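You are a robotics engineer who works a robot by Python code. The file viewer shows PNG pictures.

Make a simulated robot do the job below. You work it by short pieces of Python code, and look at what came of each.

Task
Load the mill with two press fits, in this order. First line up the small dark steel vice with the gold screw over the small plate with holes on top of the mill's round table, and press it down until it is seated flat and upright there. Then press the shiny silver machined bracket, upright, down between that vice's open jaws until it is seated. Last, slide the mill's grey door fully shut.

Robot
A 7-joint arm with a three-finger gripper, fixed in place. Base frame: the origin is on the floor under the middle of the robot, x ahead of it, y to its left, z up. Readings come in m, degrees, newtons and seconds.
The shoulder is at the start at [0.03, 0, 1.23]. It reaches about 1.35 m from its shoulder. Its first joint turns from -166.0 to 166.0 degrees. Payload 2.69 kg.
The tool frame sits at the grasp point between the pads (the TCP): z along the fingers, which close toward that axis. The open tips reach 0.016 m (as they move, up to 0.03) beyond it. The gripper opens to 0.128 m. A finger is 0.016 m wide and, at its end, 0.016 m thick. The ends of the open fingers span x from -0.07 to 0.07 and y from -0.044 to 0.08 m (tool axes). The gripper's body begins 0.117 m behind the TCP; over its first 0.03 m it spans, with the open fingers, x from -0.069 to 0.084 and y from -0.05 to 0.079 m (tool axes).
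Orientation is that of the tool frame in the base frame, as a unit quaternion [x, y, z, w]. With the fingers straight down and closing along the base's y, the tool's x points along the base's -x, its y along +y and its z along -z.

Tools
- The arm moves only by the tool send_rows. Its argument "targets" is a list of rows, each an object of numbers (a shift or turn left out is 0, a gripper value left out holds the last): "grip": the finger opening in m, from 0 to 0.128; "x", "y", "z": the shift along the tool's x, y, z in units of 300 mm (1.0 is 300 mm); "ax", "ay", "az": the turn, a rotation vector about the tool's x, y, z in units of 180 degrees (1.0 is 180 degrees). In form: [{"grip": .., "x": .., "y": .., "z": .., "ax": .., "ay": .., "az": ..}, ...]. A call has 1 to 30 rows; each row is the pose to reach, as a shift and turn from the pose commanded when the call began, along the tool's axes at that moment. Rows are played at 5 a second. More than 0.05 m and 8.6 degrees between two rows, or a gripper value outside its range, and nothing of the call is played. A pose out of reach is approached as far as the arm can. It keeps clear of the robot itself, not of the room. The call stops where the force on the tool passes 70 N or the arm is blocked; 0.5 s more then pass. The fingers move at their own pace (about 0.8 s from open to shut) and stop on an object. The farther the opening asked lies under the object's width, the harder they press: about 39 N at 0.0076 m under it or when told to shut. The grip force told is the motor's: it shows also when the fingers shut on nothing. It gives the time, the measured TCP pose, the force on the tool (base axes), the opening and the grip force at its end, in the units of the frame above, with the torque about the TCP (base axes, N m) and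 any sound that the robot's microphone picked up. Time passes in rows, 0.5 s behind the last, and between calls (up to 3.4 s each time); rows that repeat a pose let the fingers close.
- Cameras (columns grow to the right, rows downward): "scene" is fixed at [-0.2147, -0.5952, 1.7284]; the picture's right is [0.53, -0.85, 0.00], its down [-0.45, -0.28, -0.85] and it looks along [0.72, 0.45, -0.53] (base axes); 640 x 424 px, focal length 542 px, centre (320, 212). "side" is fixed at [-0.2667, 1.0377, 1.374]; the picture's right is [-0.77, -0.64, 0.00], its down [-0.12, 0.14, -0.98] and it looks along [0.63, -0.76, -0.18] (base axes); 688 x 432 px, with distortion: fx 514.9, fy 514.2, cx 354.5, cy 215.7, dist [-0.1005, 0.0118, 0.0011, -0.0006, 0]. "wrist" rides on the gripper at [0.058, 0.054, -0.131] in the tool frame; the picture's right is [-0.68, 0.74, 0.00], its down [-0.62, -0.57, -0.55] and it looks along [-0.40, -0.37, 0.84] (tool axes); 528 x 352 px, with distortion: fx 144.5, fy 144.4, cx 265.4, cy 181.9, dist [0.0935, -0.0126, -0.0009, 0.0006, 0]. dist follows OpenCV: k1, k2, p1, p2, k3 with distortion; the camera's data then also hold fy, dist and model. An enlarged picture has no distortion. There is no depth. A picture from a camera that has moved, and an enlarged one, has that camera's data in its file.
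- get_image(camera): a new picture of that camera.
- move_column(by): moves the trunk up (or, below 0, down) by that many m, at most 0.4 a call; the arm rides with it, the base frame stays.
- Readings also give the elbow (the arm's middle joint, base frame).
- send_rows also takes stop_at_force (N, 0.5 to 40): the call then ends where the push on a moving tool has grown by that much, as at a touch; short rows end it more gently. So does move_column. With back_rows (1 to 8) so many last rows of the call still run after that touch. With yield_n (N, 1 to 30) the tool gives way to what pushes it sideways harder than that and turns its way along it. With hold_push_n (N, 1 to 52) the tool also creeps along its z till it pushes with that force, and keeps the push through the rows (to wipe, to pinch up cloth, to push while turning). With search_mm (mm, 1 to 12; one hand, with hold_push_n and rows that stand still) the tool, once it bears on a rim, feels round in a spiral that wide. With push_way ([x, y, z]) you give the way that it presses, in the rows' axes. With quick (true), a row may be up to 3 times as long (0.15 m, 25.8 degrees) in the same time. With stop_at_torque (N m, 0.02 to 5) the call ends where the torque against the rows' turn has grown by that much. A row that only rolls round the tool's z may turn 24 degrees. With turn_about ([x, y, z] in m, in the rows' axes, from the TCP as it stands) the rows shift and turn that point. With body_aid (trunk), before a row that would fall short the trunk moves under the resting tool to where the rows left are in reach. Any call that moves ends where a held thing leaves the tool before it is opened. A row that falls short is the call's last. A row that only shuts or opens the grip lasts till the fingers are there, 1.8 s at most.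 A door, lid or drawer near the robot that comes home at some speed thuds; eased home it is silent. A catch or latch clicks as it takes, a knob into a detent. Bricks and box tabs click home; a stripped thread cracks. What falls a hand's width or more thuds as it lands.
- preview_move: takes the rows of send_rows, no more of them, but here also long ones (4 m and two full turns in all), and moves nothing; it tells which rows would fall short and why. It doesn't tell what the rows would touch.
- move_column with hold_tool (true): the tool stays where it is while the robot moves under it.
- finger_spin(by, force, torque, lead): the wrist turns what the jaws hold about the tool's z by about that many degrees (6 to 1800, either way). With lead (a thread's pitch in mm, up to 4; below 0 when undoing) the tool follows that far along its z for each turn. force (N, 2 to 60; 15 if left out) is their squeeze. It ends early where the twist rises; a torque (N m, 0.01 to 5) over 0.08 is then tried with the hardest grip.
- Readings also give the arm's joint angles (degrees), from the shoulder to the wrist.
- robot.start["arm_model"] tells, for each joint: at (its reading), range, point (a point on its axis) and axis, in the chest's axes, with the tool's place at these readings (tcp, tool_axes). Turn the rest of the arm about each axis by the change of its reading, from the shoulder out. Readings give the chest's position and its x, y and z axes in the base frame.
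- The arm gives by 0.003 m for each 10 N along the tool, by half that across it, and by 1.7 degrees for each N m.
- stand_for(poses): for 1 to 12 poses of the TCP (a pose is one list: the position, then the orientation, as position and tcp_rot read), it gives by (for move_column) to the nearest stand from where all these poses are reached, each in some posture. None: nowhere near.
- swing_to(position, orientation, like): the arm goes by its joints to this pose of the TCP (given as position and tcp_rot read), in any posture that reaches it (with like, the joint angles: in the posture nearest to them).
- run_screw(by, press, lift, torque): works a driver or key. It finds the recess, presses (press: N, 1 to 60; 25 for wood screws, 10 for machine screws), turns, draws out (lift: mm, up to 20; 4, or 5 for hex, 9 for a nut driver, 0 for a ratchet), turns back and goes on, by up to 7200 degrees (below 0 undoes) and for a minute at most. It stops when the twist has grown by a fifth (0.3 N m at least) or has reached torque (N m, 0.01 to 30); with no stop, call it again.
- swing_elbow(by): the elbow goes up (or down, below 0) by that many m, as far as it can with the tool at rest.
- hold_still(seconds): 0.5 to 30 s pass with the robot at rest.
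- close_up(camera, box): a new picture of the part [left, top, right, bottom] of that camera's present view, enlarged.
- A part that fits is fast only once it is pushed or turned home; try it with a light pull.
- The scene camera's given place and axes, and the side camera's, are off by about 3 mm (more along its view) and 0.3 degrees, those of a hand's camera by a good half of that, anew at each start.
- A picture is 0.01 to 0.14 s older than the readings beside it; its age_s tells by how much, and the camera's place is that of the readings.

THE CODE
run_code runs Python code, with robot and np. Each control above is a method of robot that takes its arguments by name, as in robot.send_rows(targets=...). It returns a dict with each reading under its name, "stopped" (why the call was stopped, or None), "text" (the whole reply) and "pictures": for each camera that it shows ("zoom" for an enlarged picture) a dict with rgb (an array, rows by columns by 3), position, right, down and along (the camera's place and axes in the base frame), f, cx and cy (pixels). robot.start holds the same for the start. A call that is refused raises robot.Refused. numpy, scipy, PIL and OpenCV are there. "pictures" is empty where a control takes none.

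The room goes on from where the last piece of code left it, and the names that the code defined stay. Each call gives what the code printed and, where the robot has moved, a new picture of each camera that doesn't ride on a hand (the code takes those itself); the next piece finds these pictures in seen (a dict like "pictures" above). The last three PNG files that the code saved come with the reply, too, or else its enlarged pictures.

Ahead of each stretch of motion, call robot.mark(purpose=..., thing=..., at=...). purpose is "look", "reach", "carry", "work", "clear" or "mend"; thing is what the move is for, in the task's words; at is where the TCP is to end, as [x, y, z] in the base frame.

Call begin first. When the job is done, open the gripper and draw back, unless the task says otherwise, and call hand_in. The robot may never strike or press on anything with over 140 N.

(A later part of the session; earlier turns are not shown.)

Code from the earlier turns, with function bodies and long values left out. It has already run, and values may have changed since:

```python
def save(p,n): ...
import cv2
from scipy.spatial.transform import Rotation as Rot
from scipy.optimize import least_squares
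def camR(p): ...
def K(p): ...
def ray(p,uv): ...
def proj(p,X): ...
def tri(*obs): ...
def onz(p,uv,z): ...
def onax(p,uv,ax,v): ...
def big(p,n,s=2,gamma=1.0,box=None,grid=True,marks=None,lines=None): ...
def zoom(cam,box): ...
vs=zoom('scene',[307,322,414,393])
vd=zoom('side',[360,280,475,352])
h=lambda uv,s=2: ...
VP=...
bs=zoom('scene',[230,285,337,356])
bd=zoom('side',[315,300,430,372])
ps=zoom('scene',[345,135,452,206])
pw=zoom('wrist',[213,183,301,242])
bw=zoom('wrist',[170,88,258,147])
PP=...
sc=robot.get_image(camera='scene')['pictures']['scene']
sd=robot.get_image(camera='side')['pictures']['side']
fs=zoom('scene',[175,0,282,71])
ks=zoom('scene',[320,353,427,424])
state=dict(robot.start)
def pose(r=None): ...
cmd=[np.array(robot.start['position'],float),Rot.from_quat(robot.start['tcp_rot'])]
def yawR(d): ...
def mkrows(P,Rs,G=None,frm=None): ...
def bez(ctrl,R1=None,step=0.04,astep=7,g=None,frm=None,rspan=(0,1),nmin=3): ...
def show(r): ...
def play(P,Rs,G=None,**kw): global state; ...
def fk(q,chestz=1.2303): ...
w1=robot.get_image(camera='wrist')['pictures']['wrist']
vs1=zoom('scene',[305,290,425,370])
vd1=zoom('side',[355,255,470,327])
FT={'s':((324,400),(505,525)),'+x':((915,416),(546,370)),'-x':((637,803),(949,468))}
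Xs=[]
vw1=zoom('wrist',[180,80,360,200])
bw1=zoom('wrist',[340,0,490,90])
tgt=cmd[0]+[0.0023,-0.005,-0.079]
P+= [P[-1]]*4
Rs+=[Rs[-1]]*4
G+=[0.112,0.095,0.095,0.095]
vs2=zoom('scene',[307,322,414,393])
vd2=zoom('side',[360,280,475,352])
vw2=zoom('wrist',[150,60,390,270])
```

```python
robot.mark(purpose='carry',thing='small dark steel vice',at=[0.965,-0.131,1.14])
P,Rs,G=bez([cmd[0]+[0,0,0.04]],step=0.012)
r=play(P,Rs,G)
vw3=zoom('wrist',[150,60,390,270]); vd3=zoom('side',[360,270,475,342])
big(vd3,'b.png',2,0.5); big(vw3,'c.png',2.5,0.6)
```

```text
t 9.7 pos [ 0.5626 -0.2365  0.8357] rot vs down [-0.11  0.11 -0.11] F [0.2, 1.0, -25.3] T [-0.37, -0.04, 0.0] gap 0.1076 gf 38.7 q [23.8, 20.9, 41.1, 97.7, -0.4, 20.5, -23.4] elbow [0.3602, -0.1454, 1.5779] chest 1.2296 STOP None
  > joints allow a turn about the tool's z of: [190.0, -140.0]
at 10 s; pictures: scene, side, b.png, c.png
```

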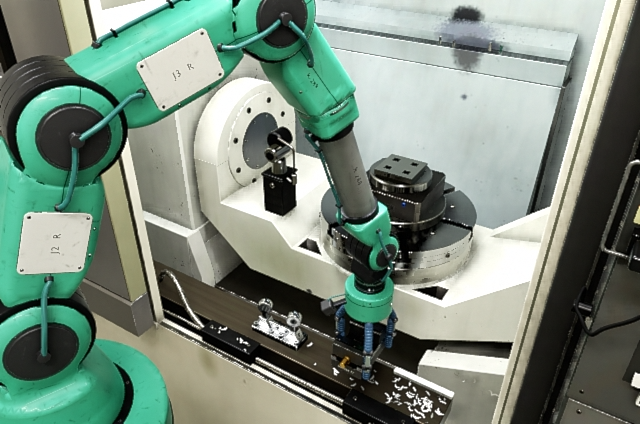

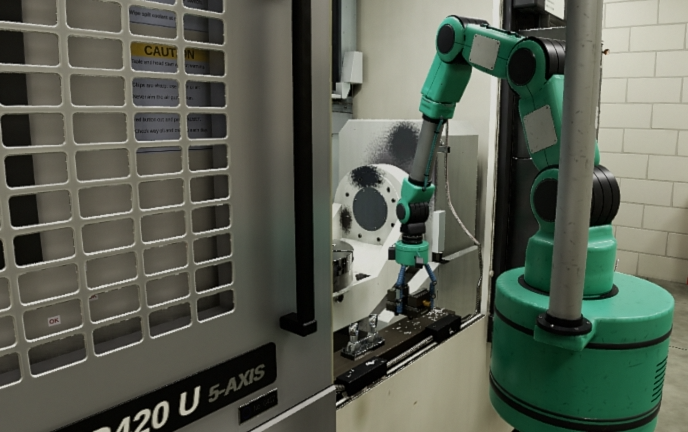

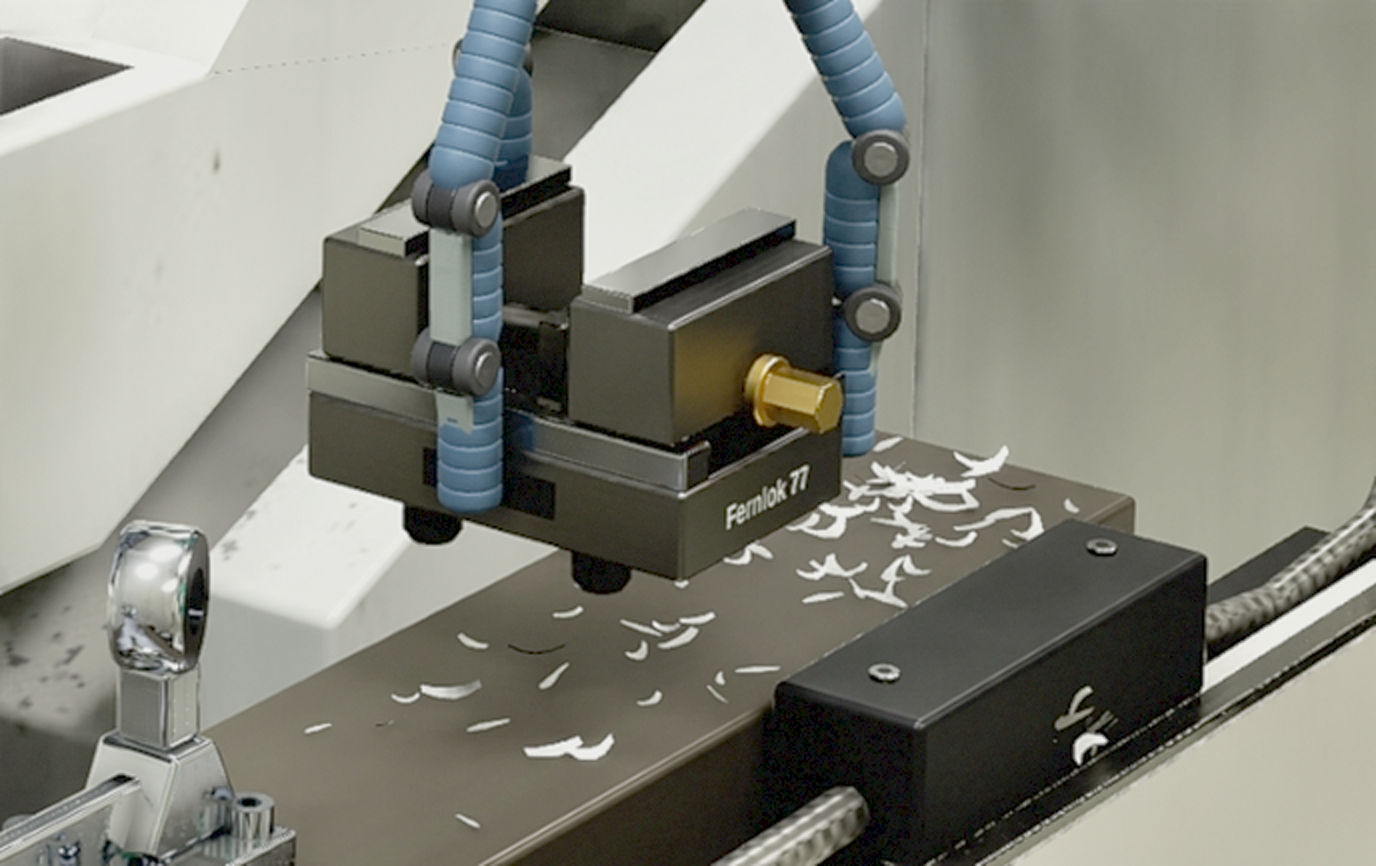

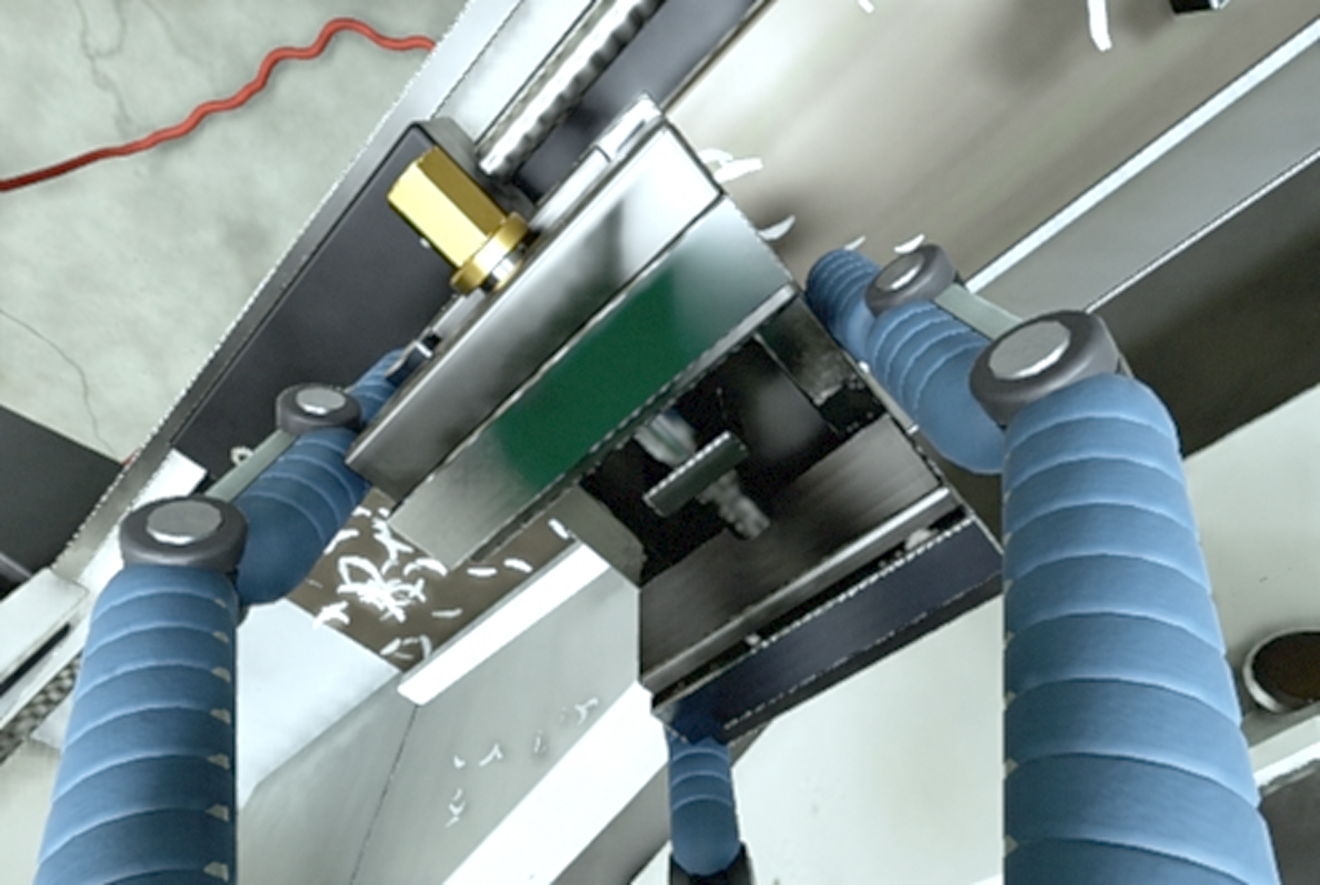

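```python
P,Rs,G=bez([[0.563,-0.237,1.08],[0.62,-0.22,1.2],[0.88,-0.145,1.19],[0.9665,-0.132,1.143]],step=0.03)
print(len(P)); print(np.round(P,3)[::2])
pv=robot.preview_move(targets=mkrows(P,Rs))['text']; print(pv)
assert 'every row' in pv and len(P)<=30
robot.mark(purpose='carry',thing='small dark steel vice',at=[0.9655,-0.131,1.143])
r=play(P,Rs,G)
st4=dict(state)
vw4=zoom('wrist',[150,60,390,270]); w4=robot.get_image(camera='wrist')['pictures']['wrist']; ps4=zoom('scene',[345,118,452,189])
big(ps4,'a.png',2,0.55); big(w4,'b.png',2.5,0.6); big(vw4,'c.png',2.5,0.6)
```

```text
29
[[ 0.563 -0.237  0.838]
 [ 0.563 -0.237  0.854]
 [ 0.564 -0.237  0.887]
 [ 0.568 -0.236  0.936]
 [ 0.579 -0.232  0.994]
 [ 0.599 -0.227  1.05 ]
 [ 0.632 -0.217  1.098]
 [ 0.677 -0.204  1.135]
 [ 0.73  -0.19   1.157]
 [ 0.786 -0.175  1.169]
 [ 0.843 -0.16   1.17 ]
 [ 0.898 -0.146  1.165]
 [ 0.937 -0.138  1.155]
 [ 0.959 -0.133  1.147]
 [ 0.966 -0.132  1.143]]
every row is in reach
t 16.5 pos [ 0.9648 -0.1306  1.1435] rot vs down [-0.11  0.11 -0.11] F [0.8, -0.1, -24.4] T [-0.4, -0.04, 0.02] gap 0.1076 gf 39.1 q [7.9, 44.4, 11.8, 52.1, -0.1, 71.8, -7.9] elbow [0.4746, -0.0625, 1.5439] chest 1.2295 STOP None
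  > joints allow a turn about the tool's z of: [180.0, -160.0]
at 16 s; pictures: scene, side, a.png, b.png, c.png
```

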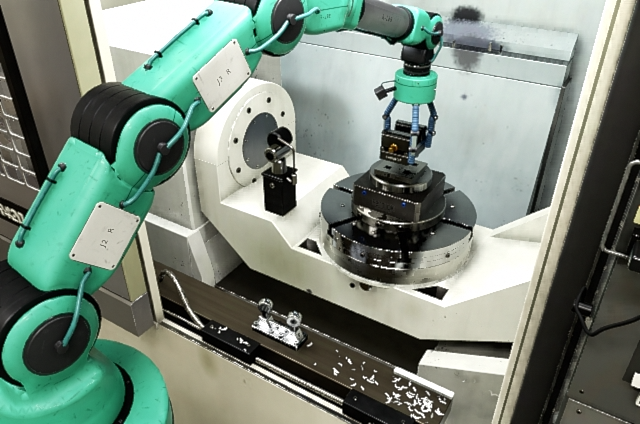

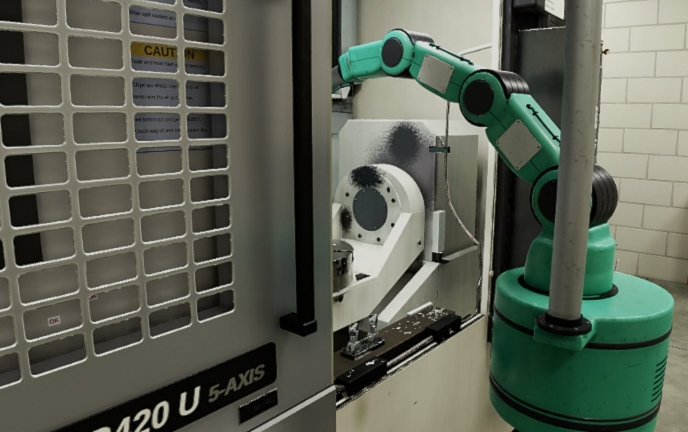

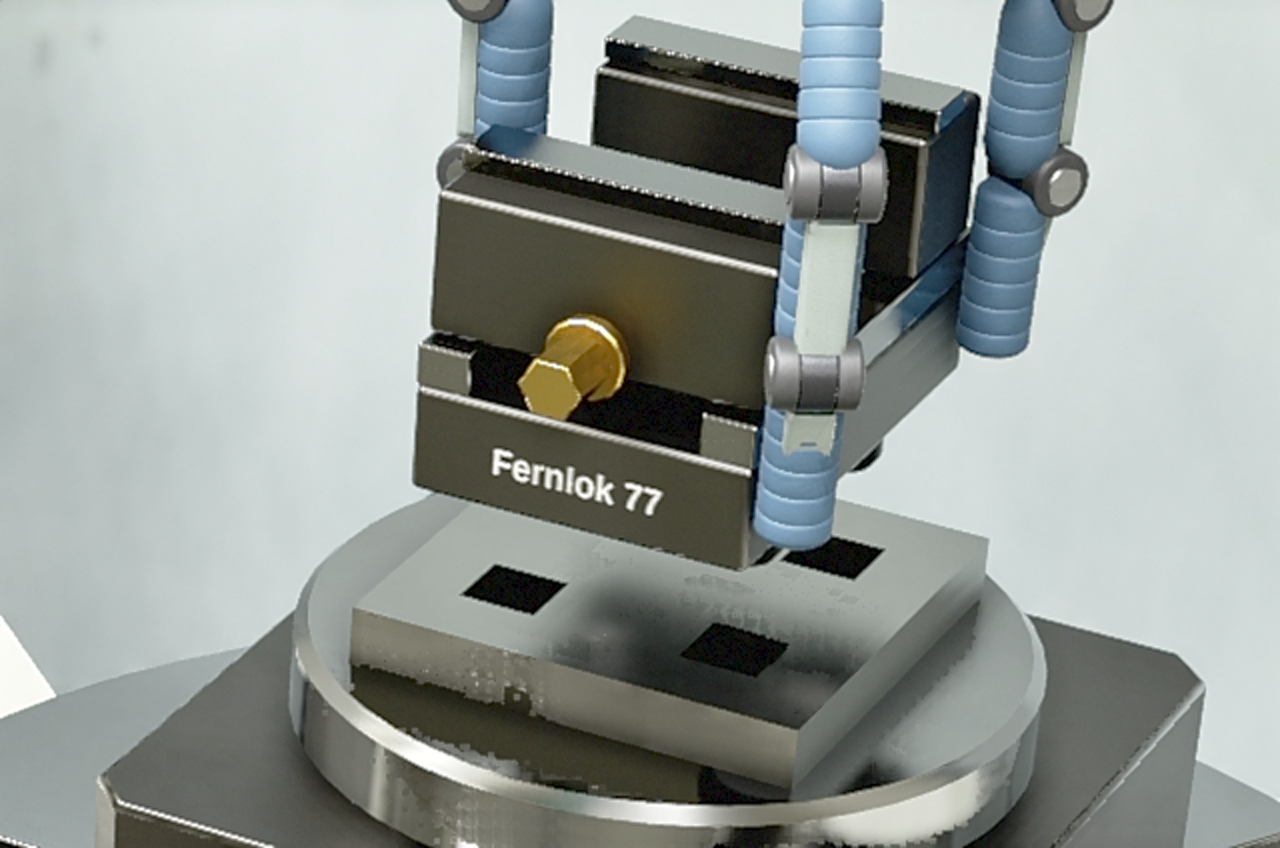

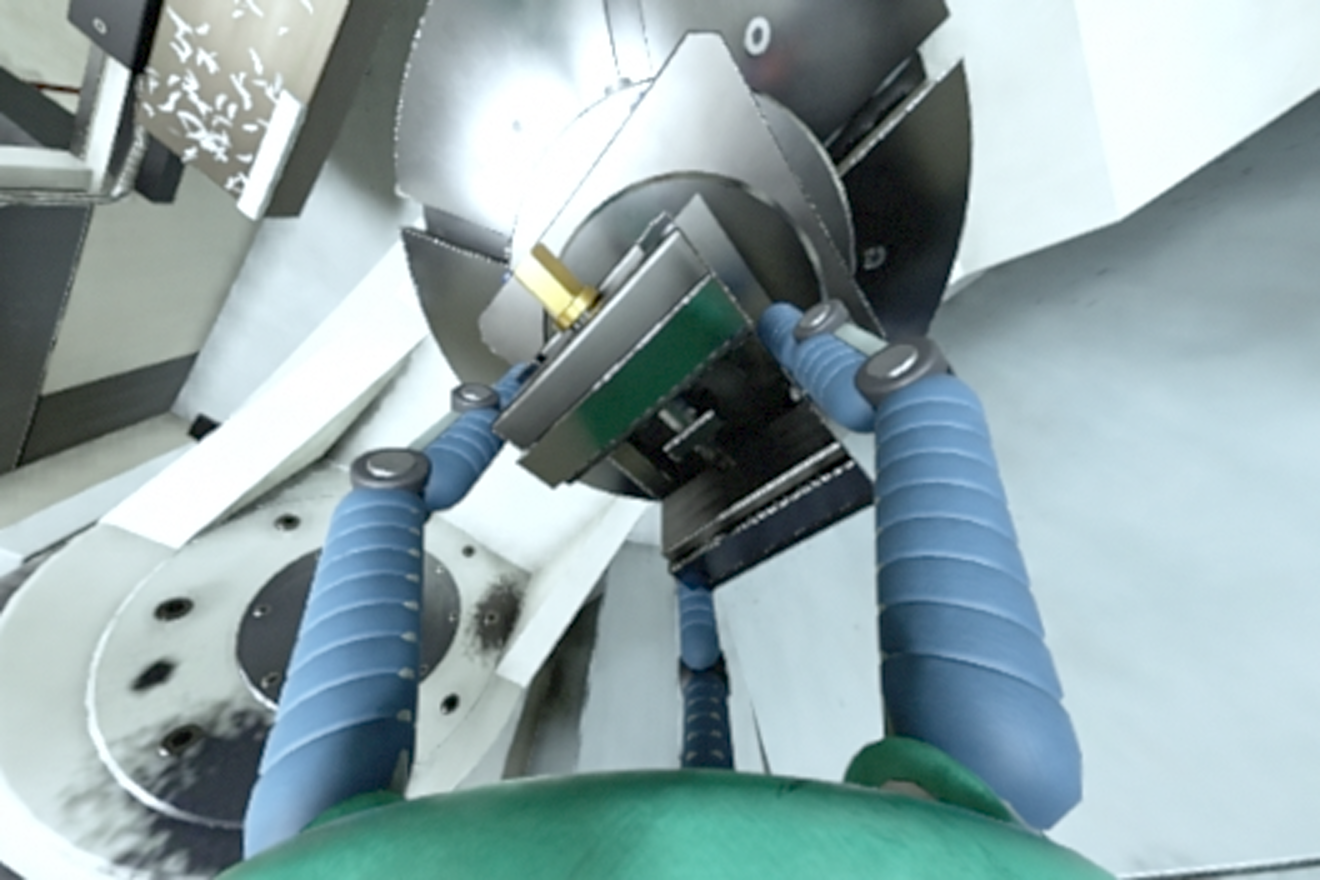

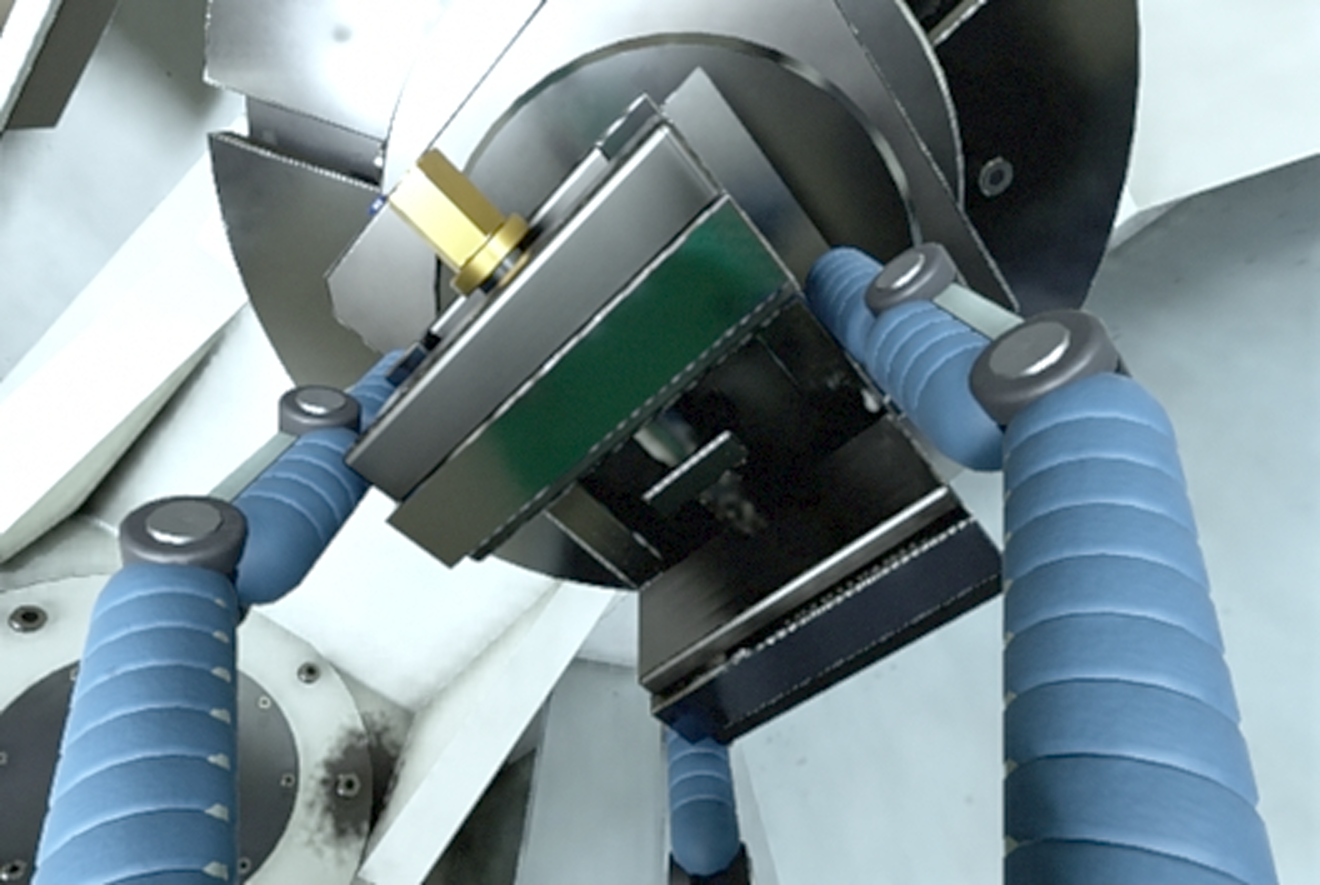

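```python
def adj(p,dp,dr,local=False):
    q=dict(p); R=camR(p).T
    if local: dp=R@dp; dr=R@dr
    R2=Rot.from_rotvec(dr).as_matrix()@R
    q['position']=np.array(p['position'])+dp; q['right'],q['down'],q['along']=R2.T
    return q
class BA:
    def __init__(s): s.idx={}; s.x0=[]; s.sig=[]; s.obs=[]; s.extra=[]
    def var(s,n,v,sig):
        v=np.atleast_1d(v).astype(float); s.idx[n]=slice(len(s.x0),len(s.x0)+len(v)); s.x0+=list(v); s.sig+=list(np.broadcast_to(sig,v.shape))
    def un(s,x): return {k:x[i] for k,i in s.idx.items()}
    def cam(s,V,c,p):
        if c in('scene','side'): return adj(p,V[c][:3],V[c][3:])
        return adj(adj(p,V['mount'][:3],V['mount'][3:],True),V[c][:3],V[c][3:])
    def add(s,c,p,uv,f,sc=2,sig=1.0,name=''):
        if c not in s.idx: s.var(c,np.zeros(6),[.0007]*3+[.002]*3)
        s.obs.append((c,p,np.array(h(uv,sc)),f,sig,name))
    def res(s,u):
        V=s.un(np.array(s.x0)+u*np.array(s.sig)); r=[u]; C={}
        for c,p,uv,f,sig,n in s.obs:
            if id(p) not in C: C[id(p)]=s.cam(V,c,p)
            r.append((proj(C[id(p)],f(V))[0]-uv)/sig)
        r+=[np.atleast_1d(e(V)) for e in s.extra]
        return np.concatenate(r)
    def solve(s):
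        o=least_squares(s.res,np.zeros(len(s.x0)),loss='soft_l1',f_scale=2); s.o=o
        s.V=s.un(np.array(s.x0)+o.x*np.array(s.sig)); s.cov=np.linalg.inv(o.jac.T@o.jac)*np.outer(s.sig,s.sig)
        rr=o.fun[len(s.x0):len(s.x0)+2*len(s.obs)].reshape(-1,2)
        print('rms',np.sqrt((rr**2).mean()),[(ob[0],ob[5],x.round(1)) for ob,x in zip(s.obs,rr) if np.abs(x).max()>2]); return s.V
B=BA()
B.var('scene',np.zeros(6),[.004]*3+[.005]*3);B.var('side',np.zeros(6),[.004]*3+[.005]*3);B.var('mount',np.zeros(6),[.002]*3+[.003]*3)
# vice model, origin at middle of base bottom: xi,xo,hy,zt,jxi,jxo,jz,bx,bz,hy2
B.var('vm',[.027,.0416,.0382,.0705,.0228,.0526,.0655,.057,.0325,.0378],.002)
def vpt(V,k):
    xi,xo,hy,zt,jxi,jxo,jz,bx,bz,h2=V['vm']
    return {'n+-':(-xo,hy,zt),'n++':(-xi,hy,zt),'n-+':(-xi,-hy,zt),'n--':(-xo,-hy,zt),'f+-':(xi,hy,zt),'f++':(xo,hy,zt),'f-+':(xo,-hy,zt),'f--':(xi,-hy,zt),
    'b+-':(-bx,h2,0),'b--':(-bx,-h2,0),'r+-':(-bx,h2,bz),'jaw n+-':(-jxo,h2,jz),'jaw n--':(-jxo,-h2,jz),'jaw f+-':(jxi,h2,jz),'jaw f--':(jxi,-h2,jz),'screw':(V['scr'][0],0,V['scr'][1])}[k]
B.var('scr',[-.0755,.039],.002)
def TP(v,p): return v[:3]+Rot.from_rotvec(v[3:]).apply(p)
def addv(c,p,pose,D,sc=2,sig=1.0):
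    for k,uv in D.items(): B.add(c,p,uv,(lambda V,k=k:TP(V[pose],vpt(V,k))),sc,sig,pose+k)
B.var('v0',[.5602,-.2157,.764,0,0,0],[.02]*3+[.0005,.0005,.01]); B.var('v4',[.965,-.115,1.11,0,0,0],[.02]*3+[.005]*3)
B.var('pl',[.9626,-.1124,1.0787,0,0,0],[.02]*3+[.0005,.0005,.02]); B.var('pm',[.026,.0518],[.0001,.001])
addv('scene',vs,'v0',{k:v[0] for k,v in VP.items()}); addv('side',vd,'v0',{k:v[1] for k,v in VP.items()})
addv('w1',vw1,'v0',{'n+-':(696,176),'n++':(761,262),'n-+':(412,586),'n--':(346,528),'f+-':(968,519),'f++':(1018,583),'f-+':(679,821),'f--':(630,778),'r+-':(621,69)},2.5)
addv('scene',ps4,'v4',{'n+-':(464,149),'n++':(492,125),'f+-':(606,37),'f++':(633,16),'f--':(937,113),'f-+':(964,89),'r+-':(420,343),'jaw n+-':(441,192),'b+-':(414,485),'b--':(744,571),'jaw f+-':(599,69),'jaw f--':(924,143),'screw':(548,390)})
WV={'n+-':(726,195),'n++':(791,281),'n-+':(449,568),'n--':(387,519),'f+-':(969,517),'f--':(652,711),'f-+':(696,744),'r+-':(643,94),'jaw n+-':(665,123),'jaw n--':(347,460),'jaw f+-':(945,490)}
addv('w4',vw4,'v4',WV,2.5)
def ppt(V,k):
    a,b=V['pm']; s=lambda c:1 if c=='+' else -1
    return (b*s(k[1]),b*s(k[2]),0) if k[0]=='c' else (a*s(k[0]),a*s(k[1]),0)
def addp(c,p,D,sc=2,sig=0.7):
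    for k,uv in D.items(): B.add(c,p,uv,(lambda V,k=k:TP(V['pl'],ppt(V,k))),sc,sig,'pl'+k)
addp('scene',ps,{'++':(616,295),'+-':(833,352),'-+':(514,386),'--':(735,447),'c-+':(353,404),'c--':(798,528),'c+-':(988,336),'c++':(561,224)})
addp('w0',pw,{k:v[1] for k,v in PP.items() if k[0]!='b'})
addp('w4',vw4,{'c-+':(699,66)},2.5)
def addfree(n,X,obs):
    B.var(n,X,.03)
    for c,p,uv,sc in obs: B.add(c,p,uv,(lambda V,n=n:V[n]),sc,1.0,n)
addfree('bscrew',[.4856,-.2489,.7608],[('scene',ks,(421,534),2),('side',vd,(882,551),2),('w1',vw1,(311,268),2.5),('w2',vw2,(385,266),2.5)])
addfree('boss+-',[.544,.064,.775],[('scene',bs,(313,450),2),('side',bd,(465,616),2),('w0',bw,(608,156),2)])
addfree('bossm-',[.544,-.012,.775],[('scene',bs,(611,589),2),('side',bd,(673,505),2),('w0',bw,(486,308),2)])
addfree('boss--',[.544,-.056,.775],[('scene',bs,(793,678),2),('side',bd,(790,446),2),('w1',bw1,(336,237),2.5)])
fing={'s':(0,.072,-.016),'+x':(.06235,-.036,-.016),'-x':(-.06235,-.036,-.016)}
B.var('t1',[.5596,-.2305,.875],.0006); B.var('t0',[.692,.1954,1.4002],.0006)
for k,(a,b) in FT.items():
    B.add('scene',vs1,a,(lambda V,k=k:V['t1']+fing[k]),2,1.5,k);B.add('side',vd1,b,(lambda V,k=k:V['t1']+fing[k]),2,1.5,k)
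for k,a in {'s':(371,602),'+x':(1030,610),'-x':(597,781)}.items(): B.add('scene',fs,a,(lambda V,k=k:V['t0']+fing[k]),2,1.5,'0'+k)
np.set_printoptions(suppress=True,precision=4,linewidth=150)
V=B.solve()
for k in V: print(k,V[k])
i,j=B.idx['pl'],B.idx['v4']; print('plate - vice',V['pl']-V['v4'],np.sqrt(np.diag(B.cov[i,i]+B.cov[j,j]-B.cov[i,j]-B.cov[j,i])))
```

```text
rms 0.4871256190915403 []
scene [ 0.0002 -0.0031  0.0012 -0.0023 -0.0005  0.0004]
side [ 0.0004  0.001   0.001  -0.0026  0.0008  0.0001]
mount [ 0.0008  0.0012 -0.0014  0.0007 -0.0009 -0.0012]
vm [0.0272 0.0417 0.038  0.0705 0.0231 0.0528 0.0653 0.0573 0.0328 0.0376]
scr [-0.0758  0.0391]
v0 [ 0.5621 -0.2201  0.7649  0.0001 -0.     -0.0002]
v4 [ 0.9655 -0.1151  1.1127 -0.0037 -0.0017  0.0017]
pl [ 0.965  -0.115   1.0769  0.      0.     -0.0001]
pm [0.026  0.0518]
w1 [-0.0007  0.0005  0.      0.0002  0.0006  0.0002]
w4 [ 0.001  -0.0005  0.0007 -0.001  -0.0011  0.0001]
w0 [-0.0002 -0.0002 -0.0003  0.0001  0.0013 -0.0001]
bscrew [ 0.4872 -0.2539  0.762 ]
w2 [ 0.0001  0.0003 -0.0001  0.0004 -0.0001  0.    ]
boss+- [0.5459 0.0602 0.7747]
bossm- [ 0.5461 -0.0159  0.775 ]
boss-- [ 0.5458 -0.0608  0.7745]
t1 [ 0.5598 -0.2306  0.8753]
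t0 [0.6918 0.1955 1.3997]
plate - vice [-0.0005  0.0001 -0.0358  0.0037  0.0017 -0.0018] [0.0005 0.0003 0.0004 0.0031 0.0031 0.0033]
at 16 s; pictures: none, as the robot has not moved
```

```python
robot.mark(purpose='work',thing='press the vice onto the plate',at=[0.9645,-0.1306,1.107])
c4=cmd[0].copy()
P=[c4+[-0.0005,0.0001,-d] for d in (0.004,0.009,0.014,0.019,0.022,0.024,0.026,0.028,0.030,0.032,0.034,0.036,0.038)]
r=play(P,[cmd[1]]*len(P),stop_at_force=25)
ps5=zoom('scene',[345,118,452,189]); vw5=zoom('wrist',[150,60,390,270])
big(ps5,'a.png',2,0.55); big(vw5,'c.png',2.5,0.6)
```

```text
t 19.6 pos [ 0.9644 -0.1313  1.1101] rot vs down [0.23 0.34 0.11] F [-2.1, -0.9, -16.1] T [-0.01, -0.35, 0.15] gap 0.1076 gf 38.6 q [8.0, 45.2, 13.0, 52.9, 0.1, 69.2, -8.1] elbow [0.4783, -0.0635, 1.5299] chest 1.2301 STOP None
  > joints allow a turn about the tool's z of: [180.0, -160.0]
at 20 s; pictures: scene, side, a.png, c.png
```

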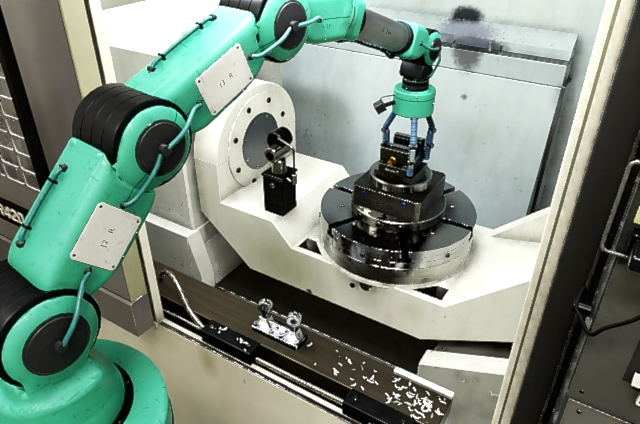

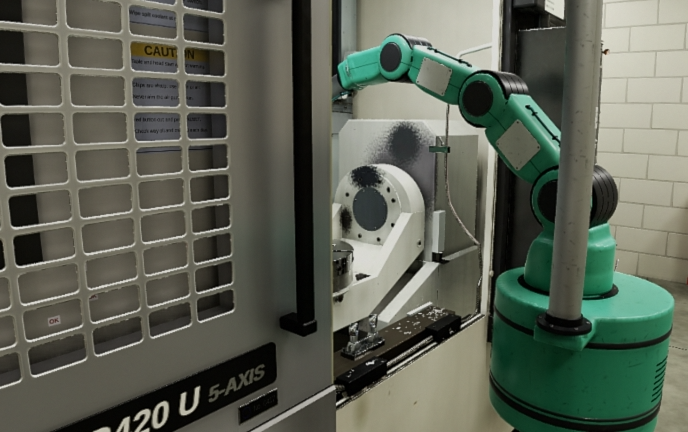

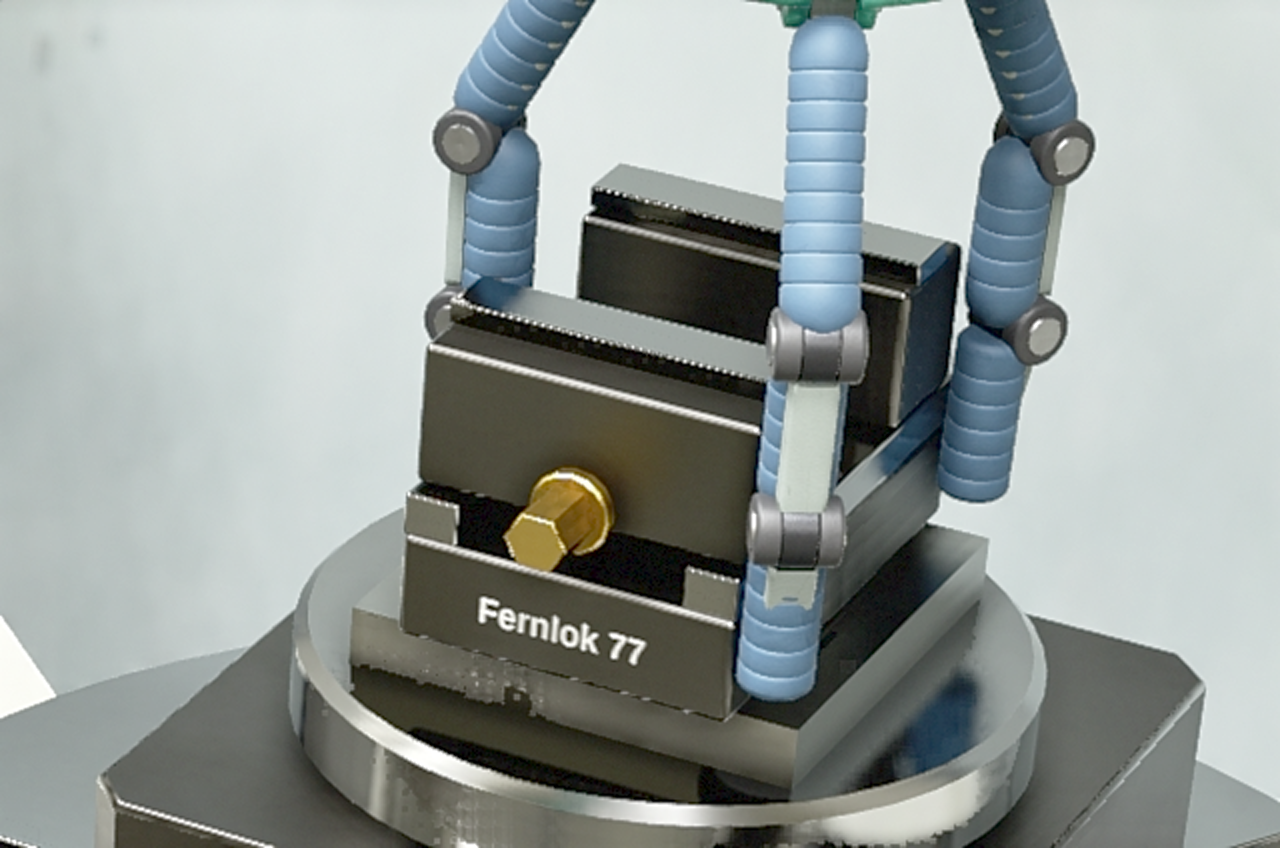

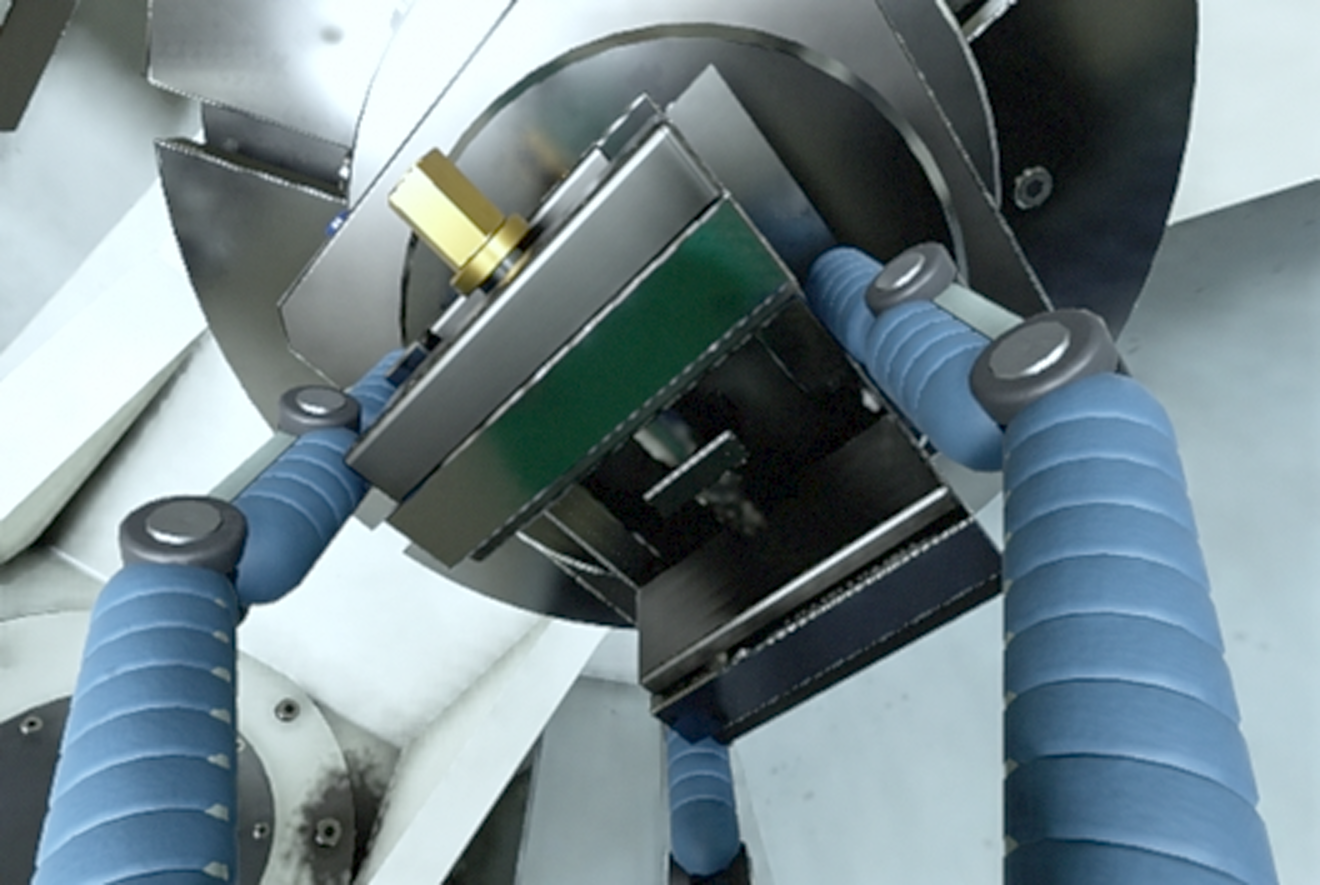

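```python
robot.mark(purpose='work',thing='press the vice onto the plate',at=[0.9645,-0.1306,1.107])
r=play([cmd[0]]*10,[cmd[1]]*10,hold_push_n=42)
ps6=zoom('scene',[345,118,452,189]); vw6=zoom('wrist',[150,60,390,270])
def vedges(V,pose):
    xi,xo,hy,zt,jxi,jxo,jz,bx,bz,h2=V['vm']; E=[]
    def rect(x0,x1,y,z):
        c=[(x0,y,z),(x1,y,z),(x1,-y,z),(x0,-y,z)]
        for i in range(4):E.append((TP(pose,c[i]),TP(pose,c[(i+1)%4])))
    rect(xi,xo,hy,zt);rect(-xi,-xo,hy,zt);rect(-bx,bx,h2,0); return E
big(B.cam(V,'scene',ps6),'a.png',2,0.55,lines=vedges(V,V['pl'])); big(vw6,'c.png',2.5,0.6)
```

```text
t 21.8 pos [ 0.9651 -0.1296  1.1073] rot vs down [ 0.8  -0.34  0.23] F [-2.6, 0.1, 10.9] T [0.32, -1.51, 0.31] gap 0.1081 gf 39.6 q [8.2, 45.2, 13.2, 53.0, 1.0, 68.5, -8.7] elbow [0.4806, -0.0624, 1.5304] chest 1.2305 STOP None
  > mean force: [-3.68, -0.22, 9.91]
  > joints allow a turn about the tool's z of: [180.0, -160.0]
at 22 s; pictures: scene, side, a.png, c.png
```

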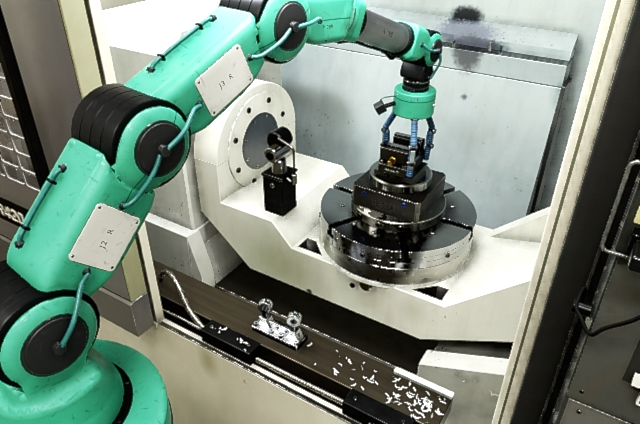

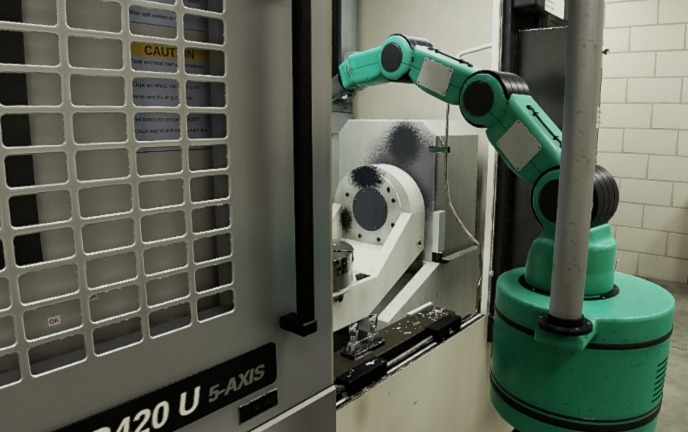

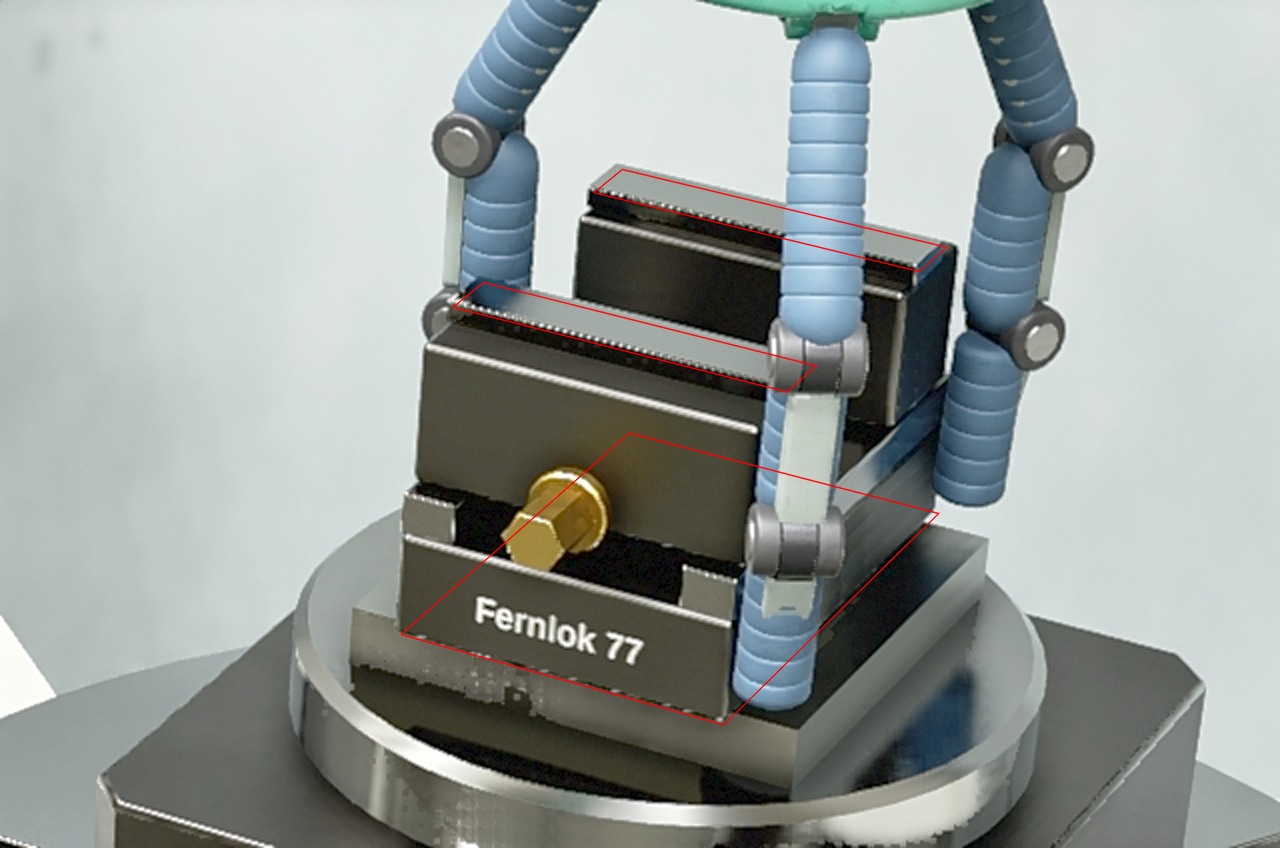

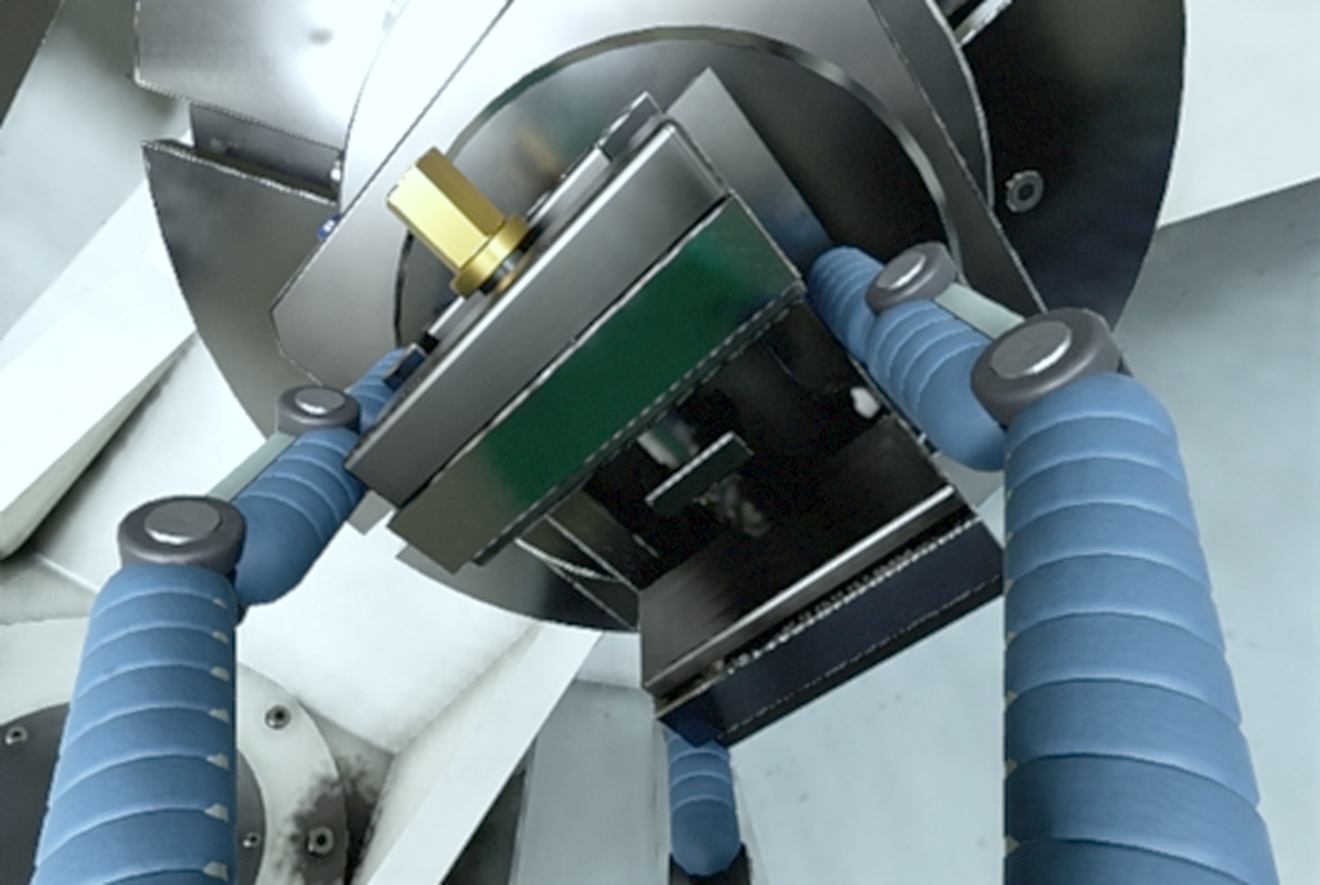

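```python
print(r['text'])
big(ps6,'a.png',4,0.45,box=[170,200,510,410]); big(ps5,'b.png',4,0.45,box=[170,200,510,410])
def track(p0,p1,uv,sc,guess=(0,0),w=9,srch=8):
    a=cv2.cvtColor(np.asarray(p0['rgb']).astype('uint8'),cv2.COLOR_RGB2GRAY).astype('float32')**.6; b=cv2.cvtColor(np.asarray(p1['rgb']).astype('uint8'),cv2.COLOR_RGB2GRAY).astype('float32')**.6
    u=np.array(h(uv,sc)); T=cv2.getRectSubPix(a,(2*w+1,2*w+1),tuple(u)); c=u+np.array(guess)/sc
    S=cv2.getRectSubPix(b,(2*(w+srch)+1,)*2,tuple(c))
    up=lambda x:cv2.resize(x,None,fx=8,fy=8,interpolation=cv2.INTER_CUBIC)
    M=cv2.matchTemplate(up(S),up(T),cv2.TM_CCOEFF_NORMED); _,mx,_,l=cv2.minMaxLoc(M)
    return np.array(uv)+np.array(guess)+(np.array(l)/8-srch)*sc,round(mx,2)
for uv in ((548,390),(505,465),(645,497),(606,37),(937,113),(441,192)):
    print(uv,track(ps4,ps5,uv,2,(-15,149)),track(ps4,ps6,uv,2,(-17,149)))
```

```text
clock: 21.8
position: [0.9651, -0.1296, 1.1073]
tcp_rot: [-0.002, 1.0, 0.007, 0.003]
wrist_force: [-2.6, 0.1, 10.9]
mean force: [-3.68, -0.22, 9.91]
torque: [0.32, -1.51, 0.31]
finger_gap: 0.1081
gripper_force: 39.6
joint angles: [8.2, 45.2, 13.2, 53.0, 1.0, 68.5, -8.7]
elbow: [0.4806, -0.0624, 1.5304]
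joints allow a turn about the tool's z of: [180.0, -160.0]
trunk travel left (down, up): [-0.177, 0.173]
chest position: [-0.001, -0.0, 1.2305]
chest axes: [[1.0, 0.0, 0.0008], [0.0, 1.0, -0.0001], [-0.0008, 0.0001, 1.0]]
(548, 390) (array([535.25, 546.25]), 0.61) (array([532.  , 544.25]), 0.82)
(505, 465) (array([491.  , 613.25]), 0.99) (array([488.25, 613.  ]), 0.99)
(645, 497) (array([629.  , 646.75]), 0.99) (array([626.25, 646.5 ]), 0.99)
(606, 37) (array([592.25, 185.75]), 0.98) (array([588.75, 186.  ]), 0.99)
(937, 113) (array([918.  , 265.75]), 0.96) (array([914.5 , 265.75]), 0.98)
(441, 192) (array([429.5 , 345.25]), 0.96) (array([426.5, 345. ]), 0.98)
at 22 s; pictures: a.png, b.png
```

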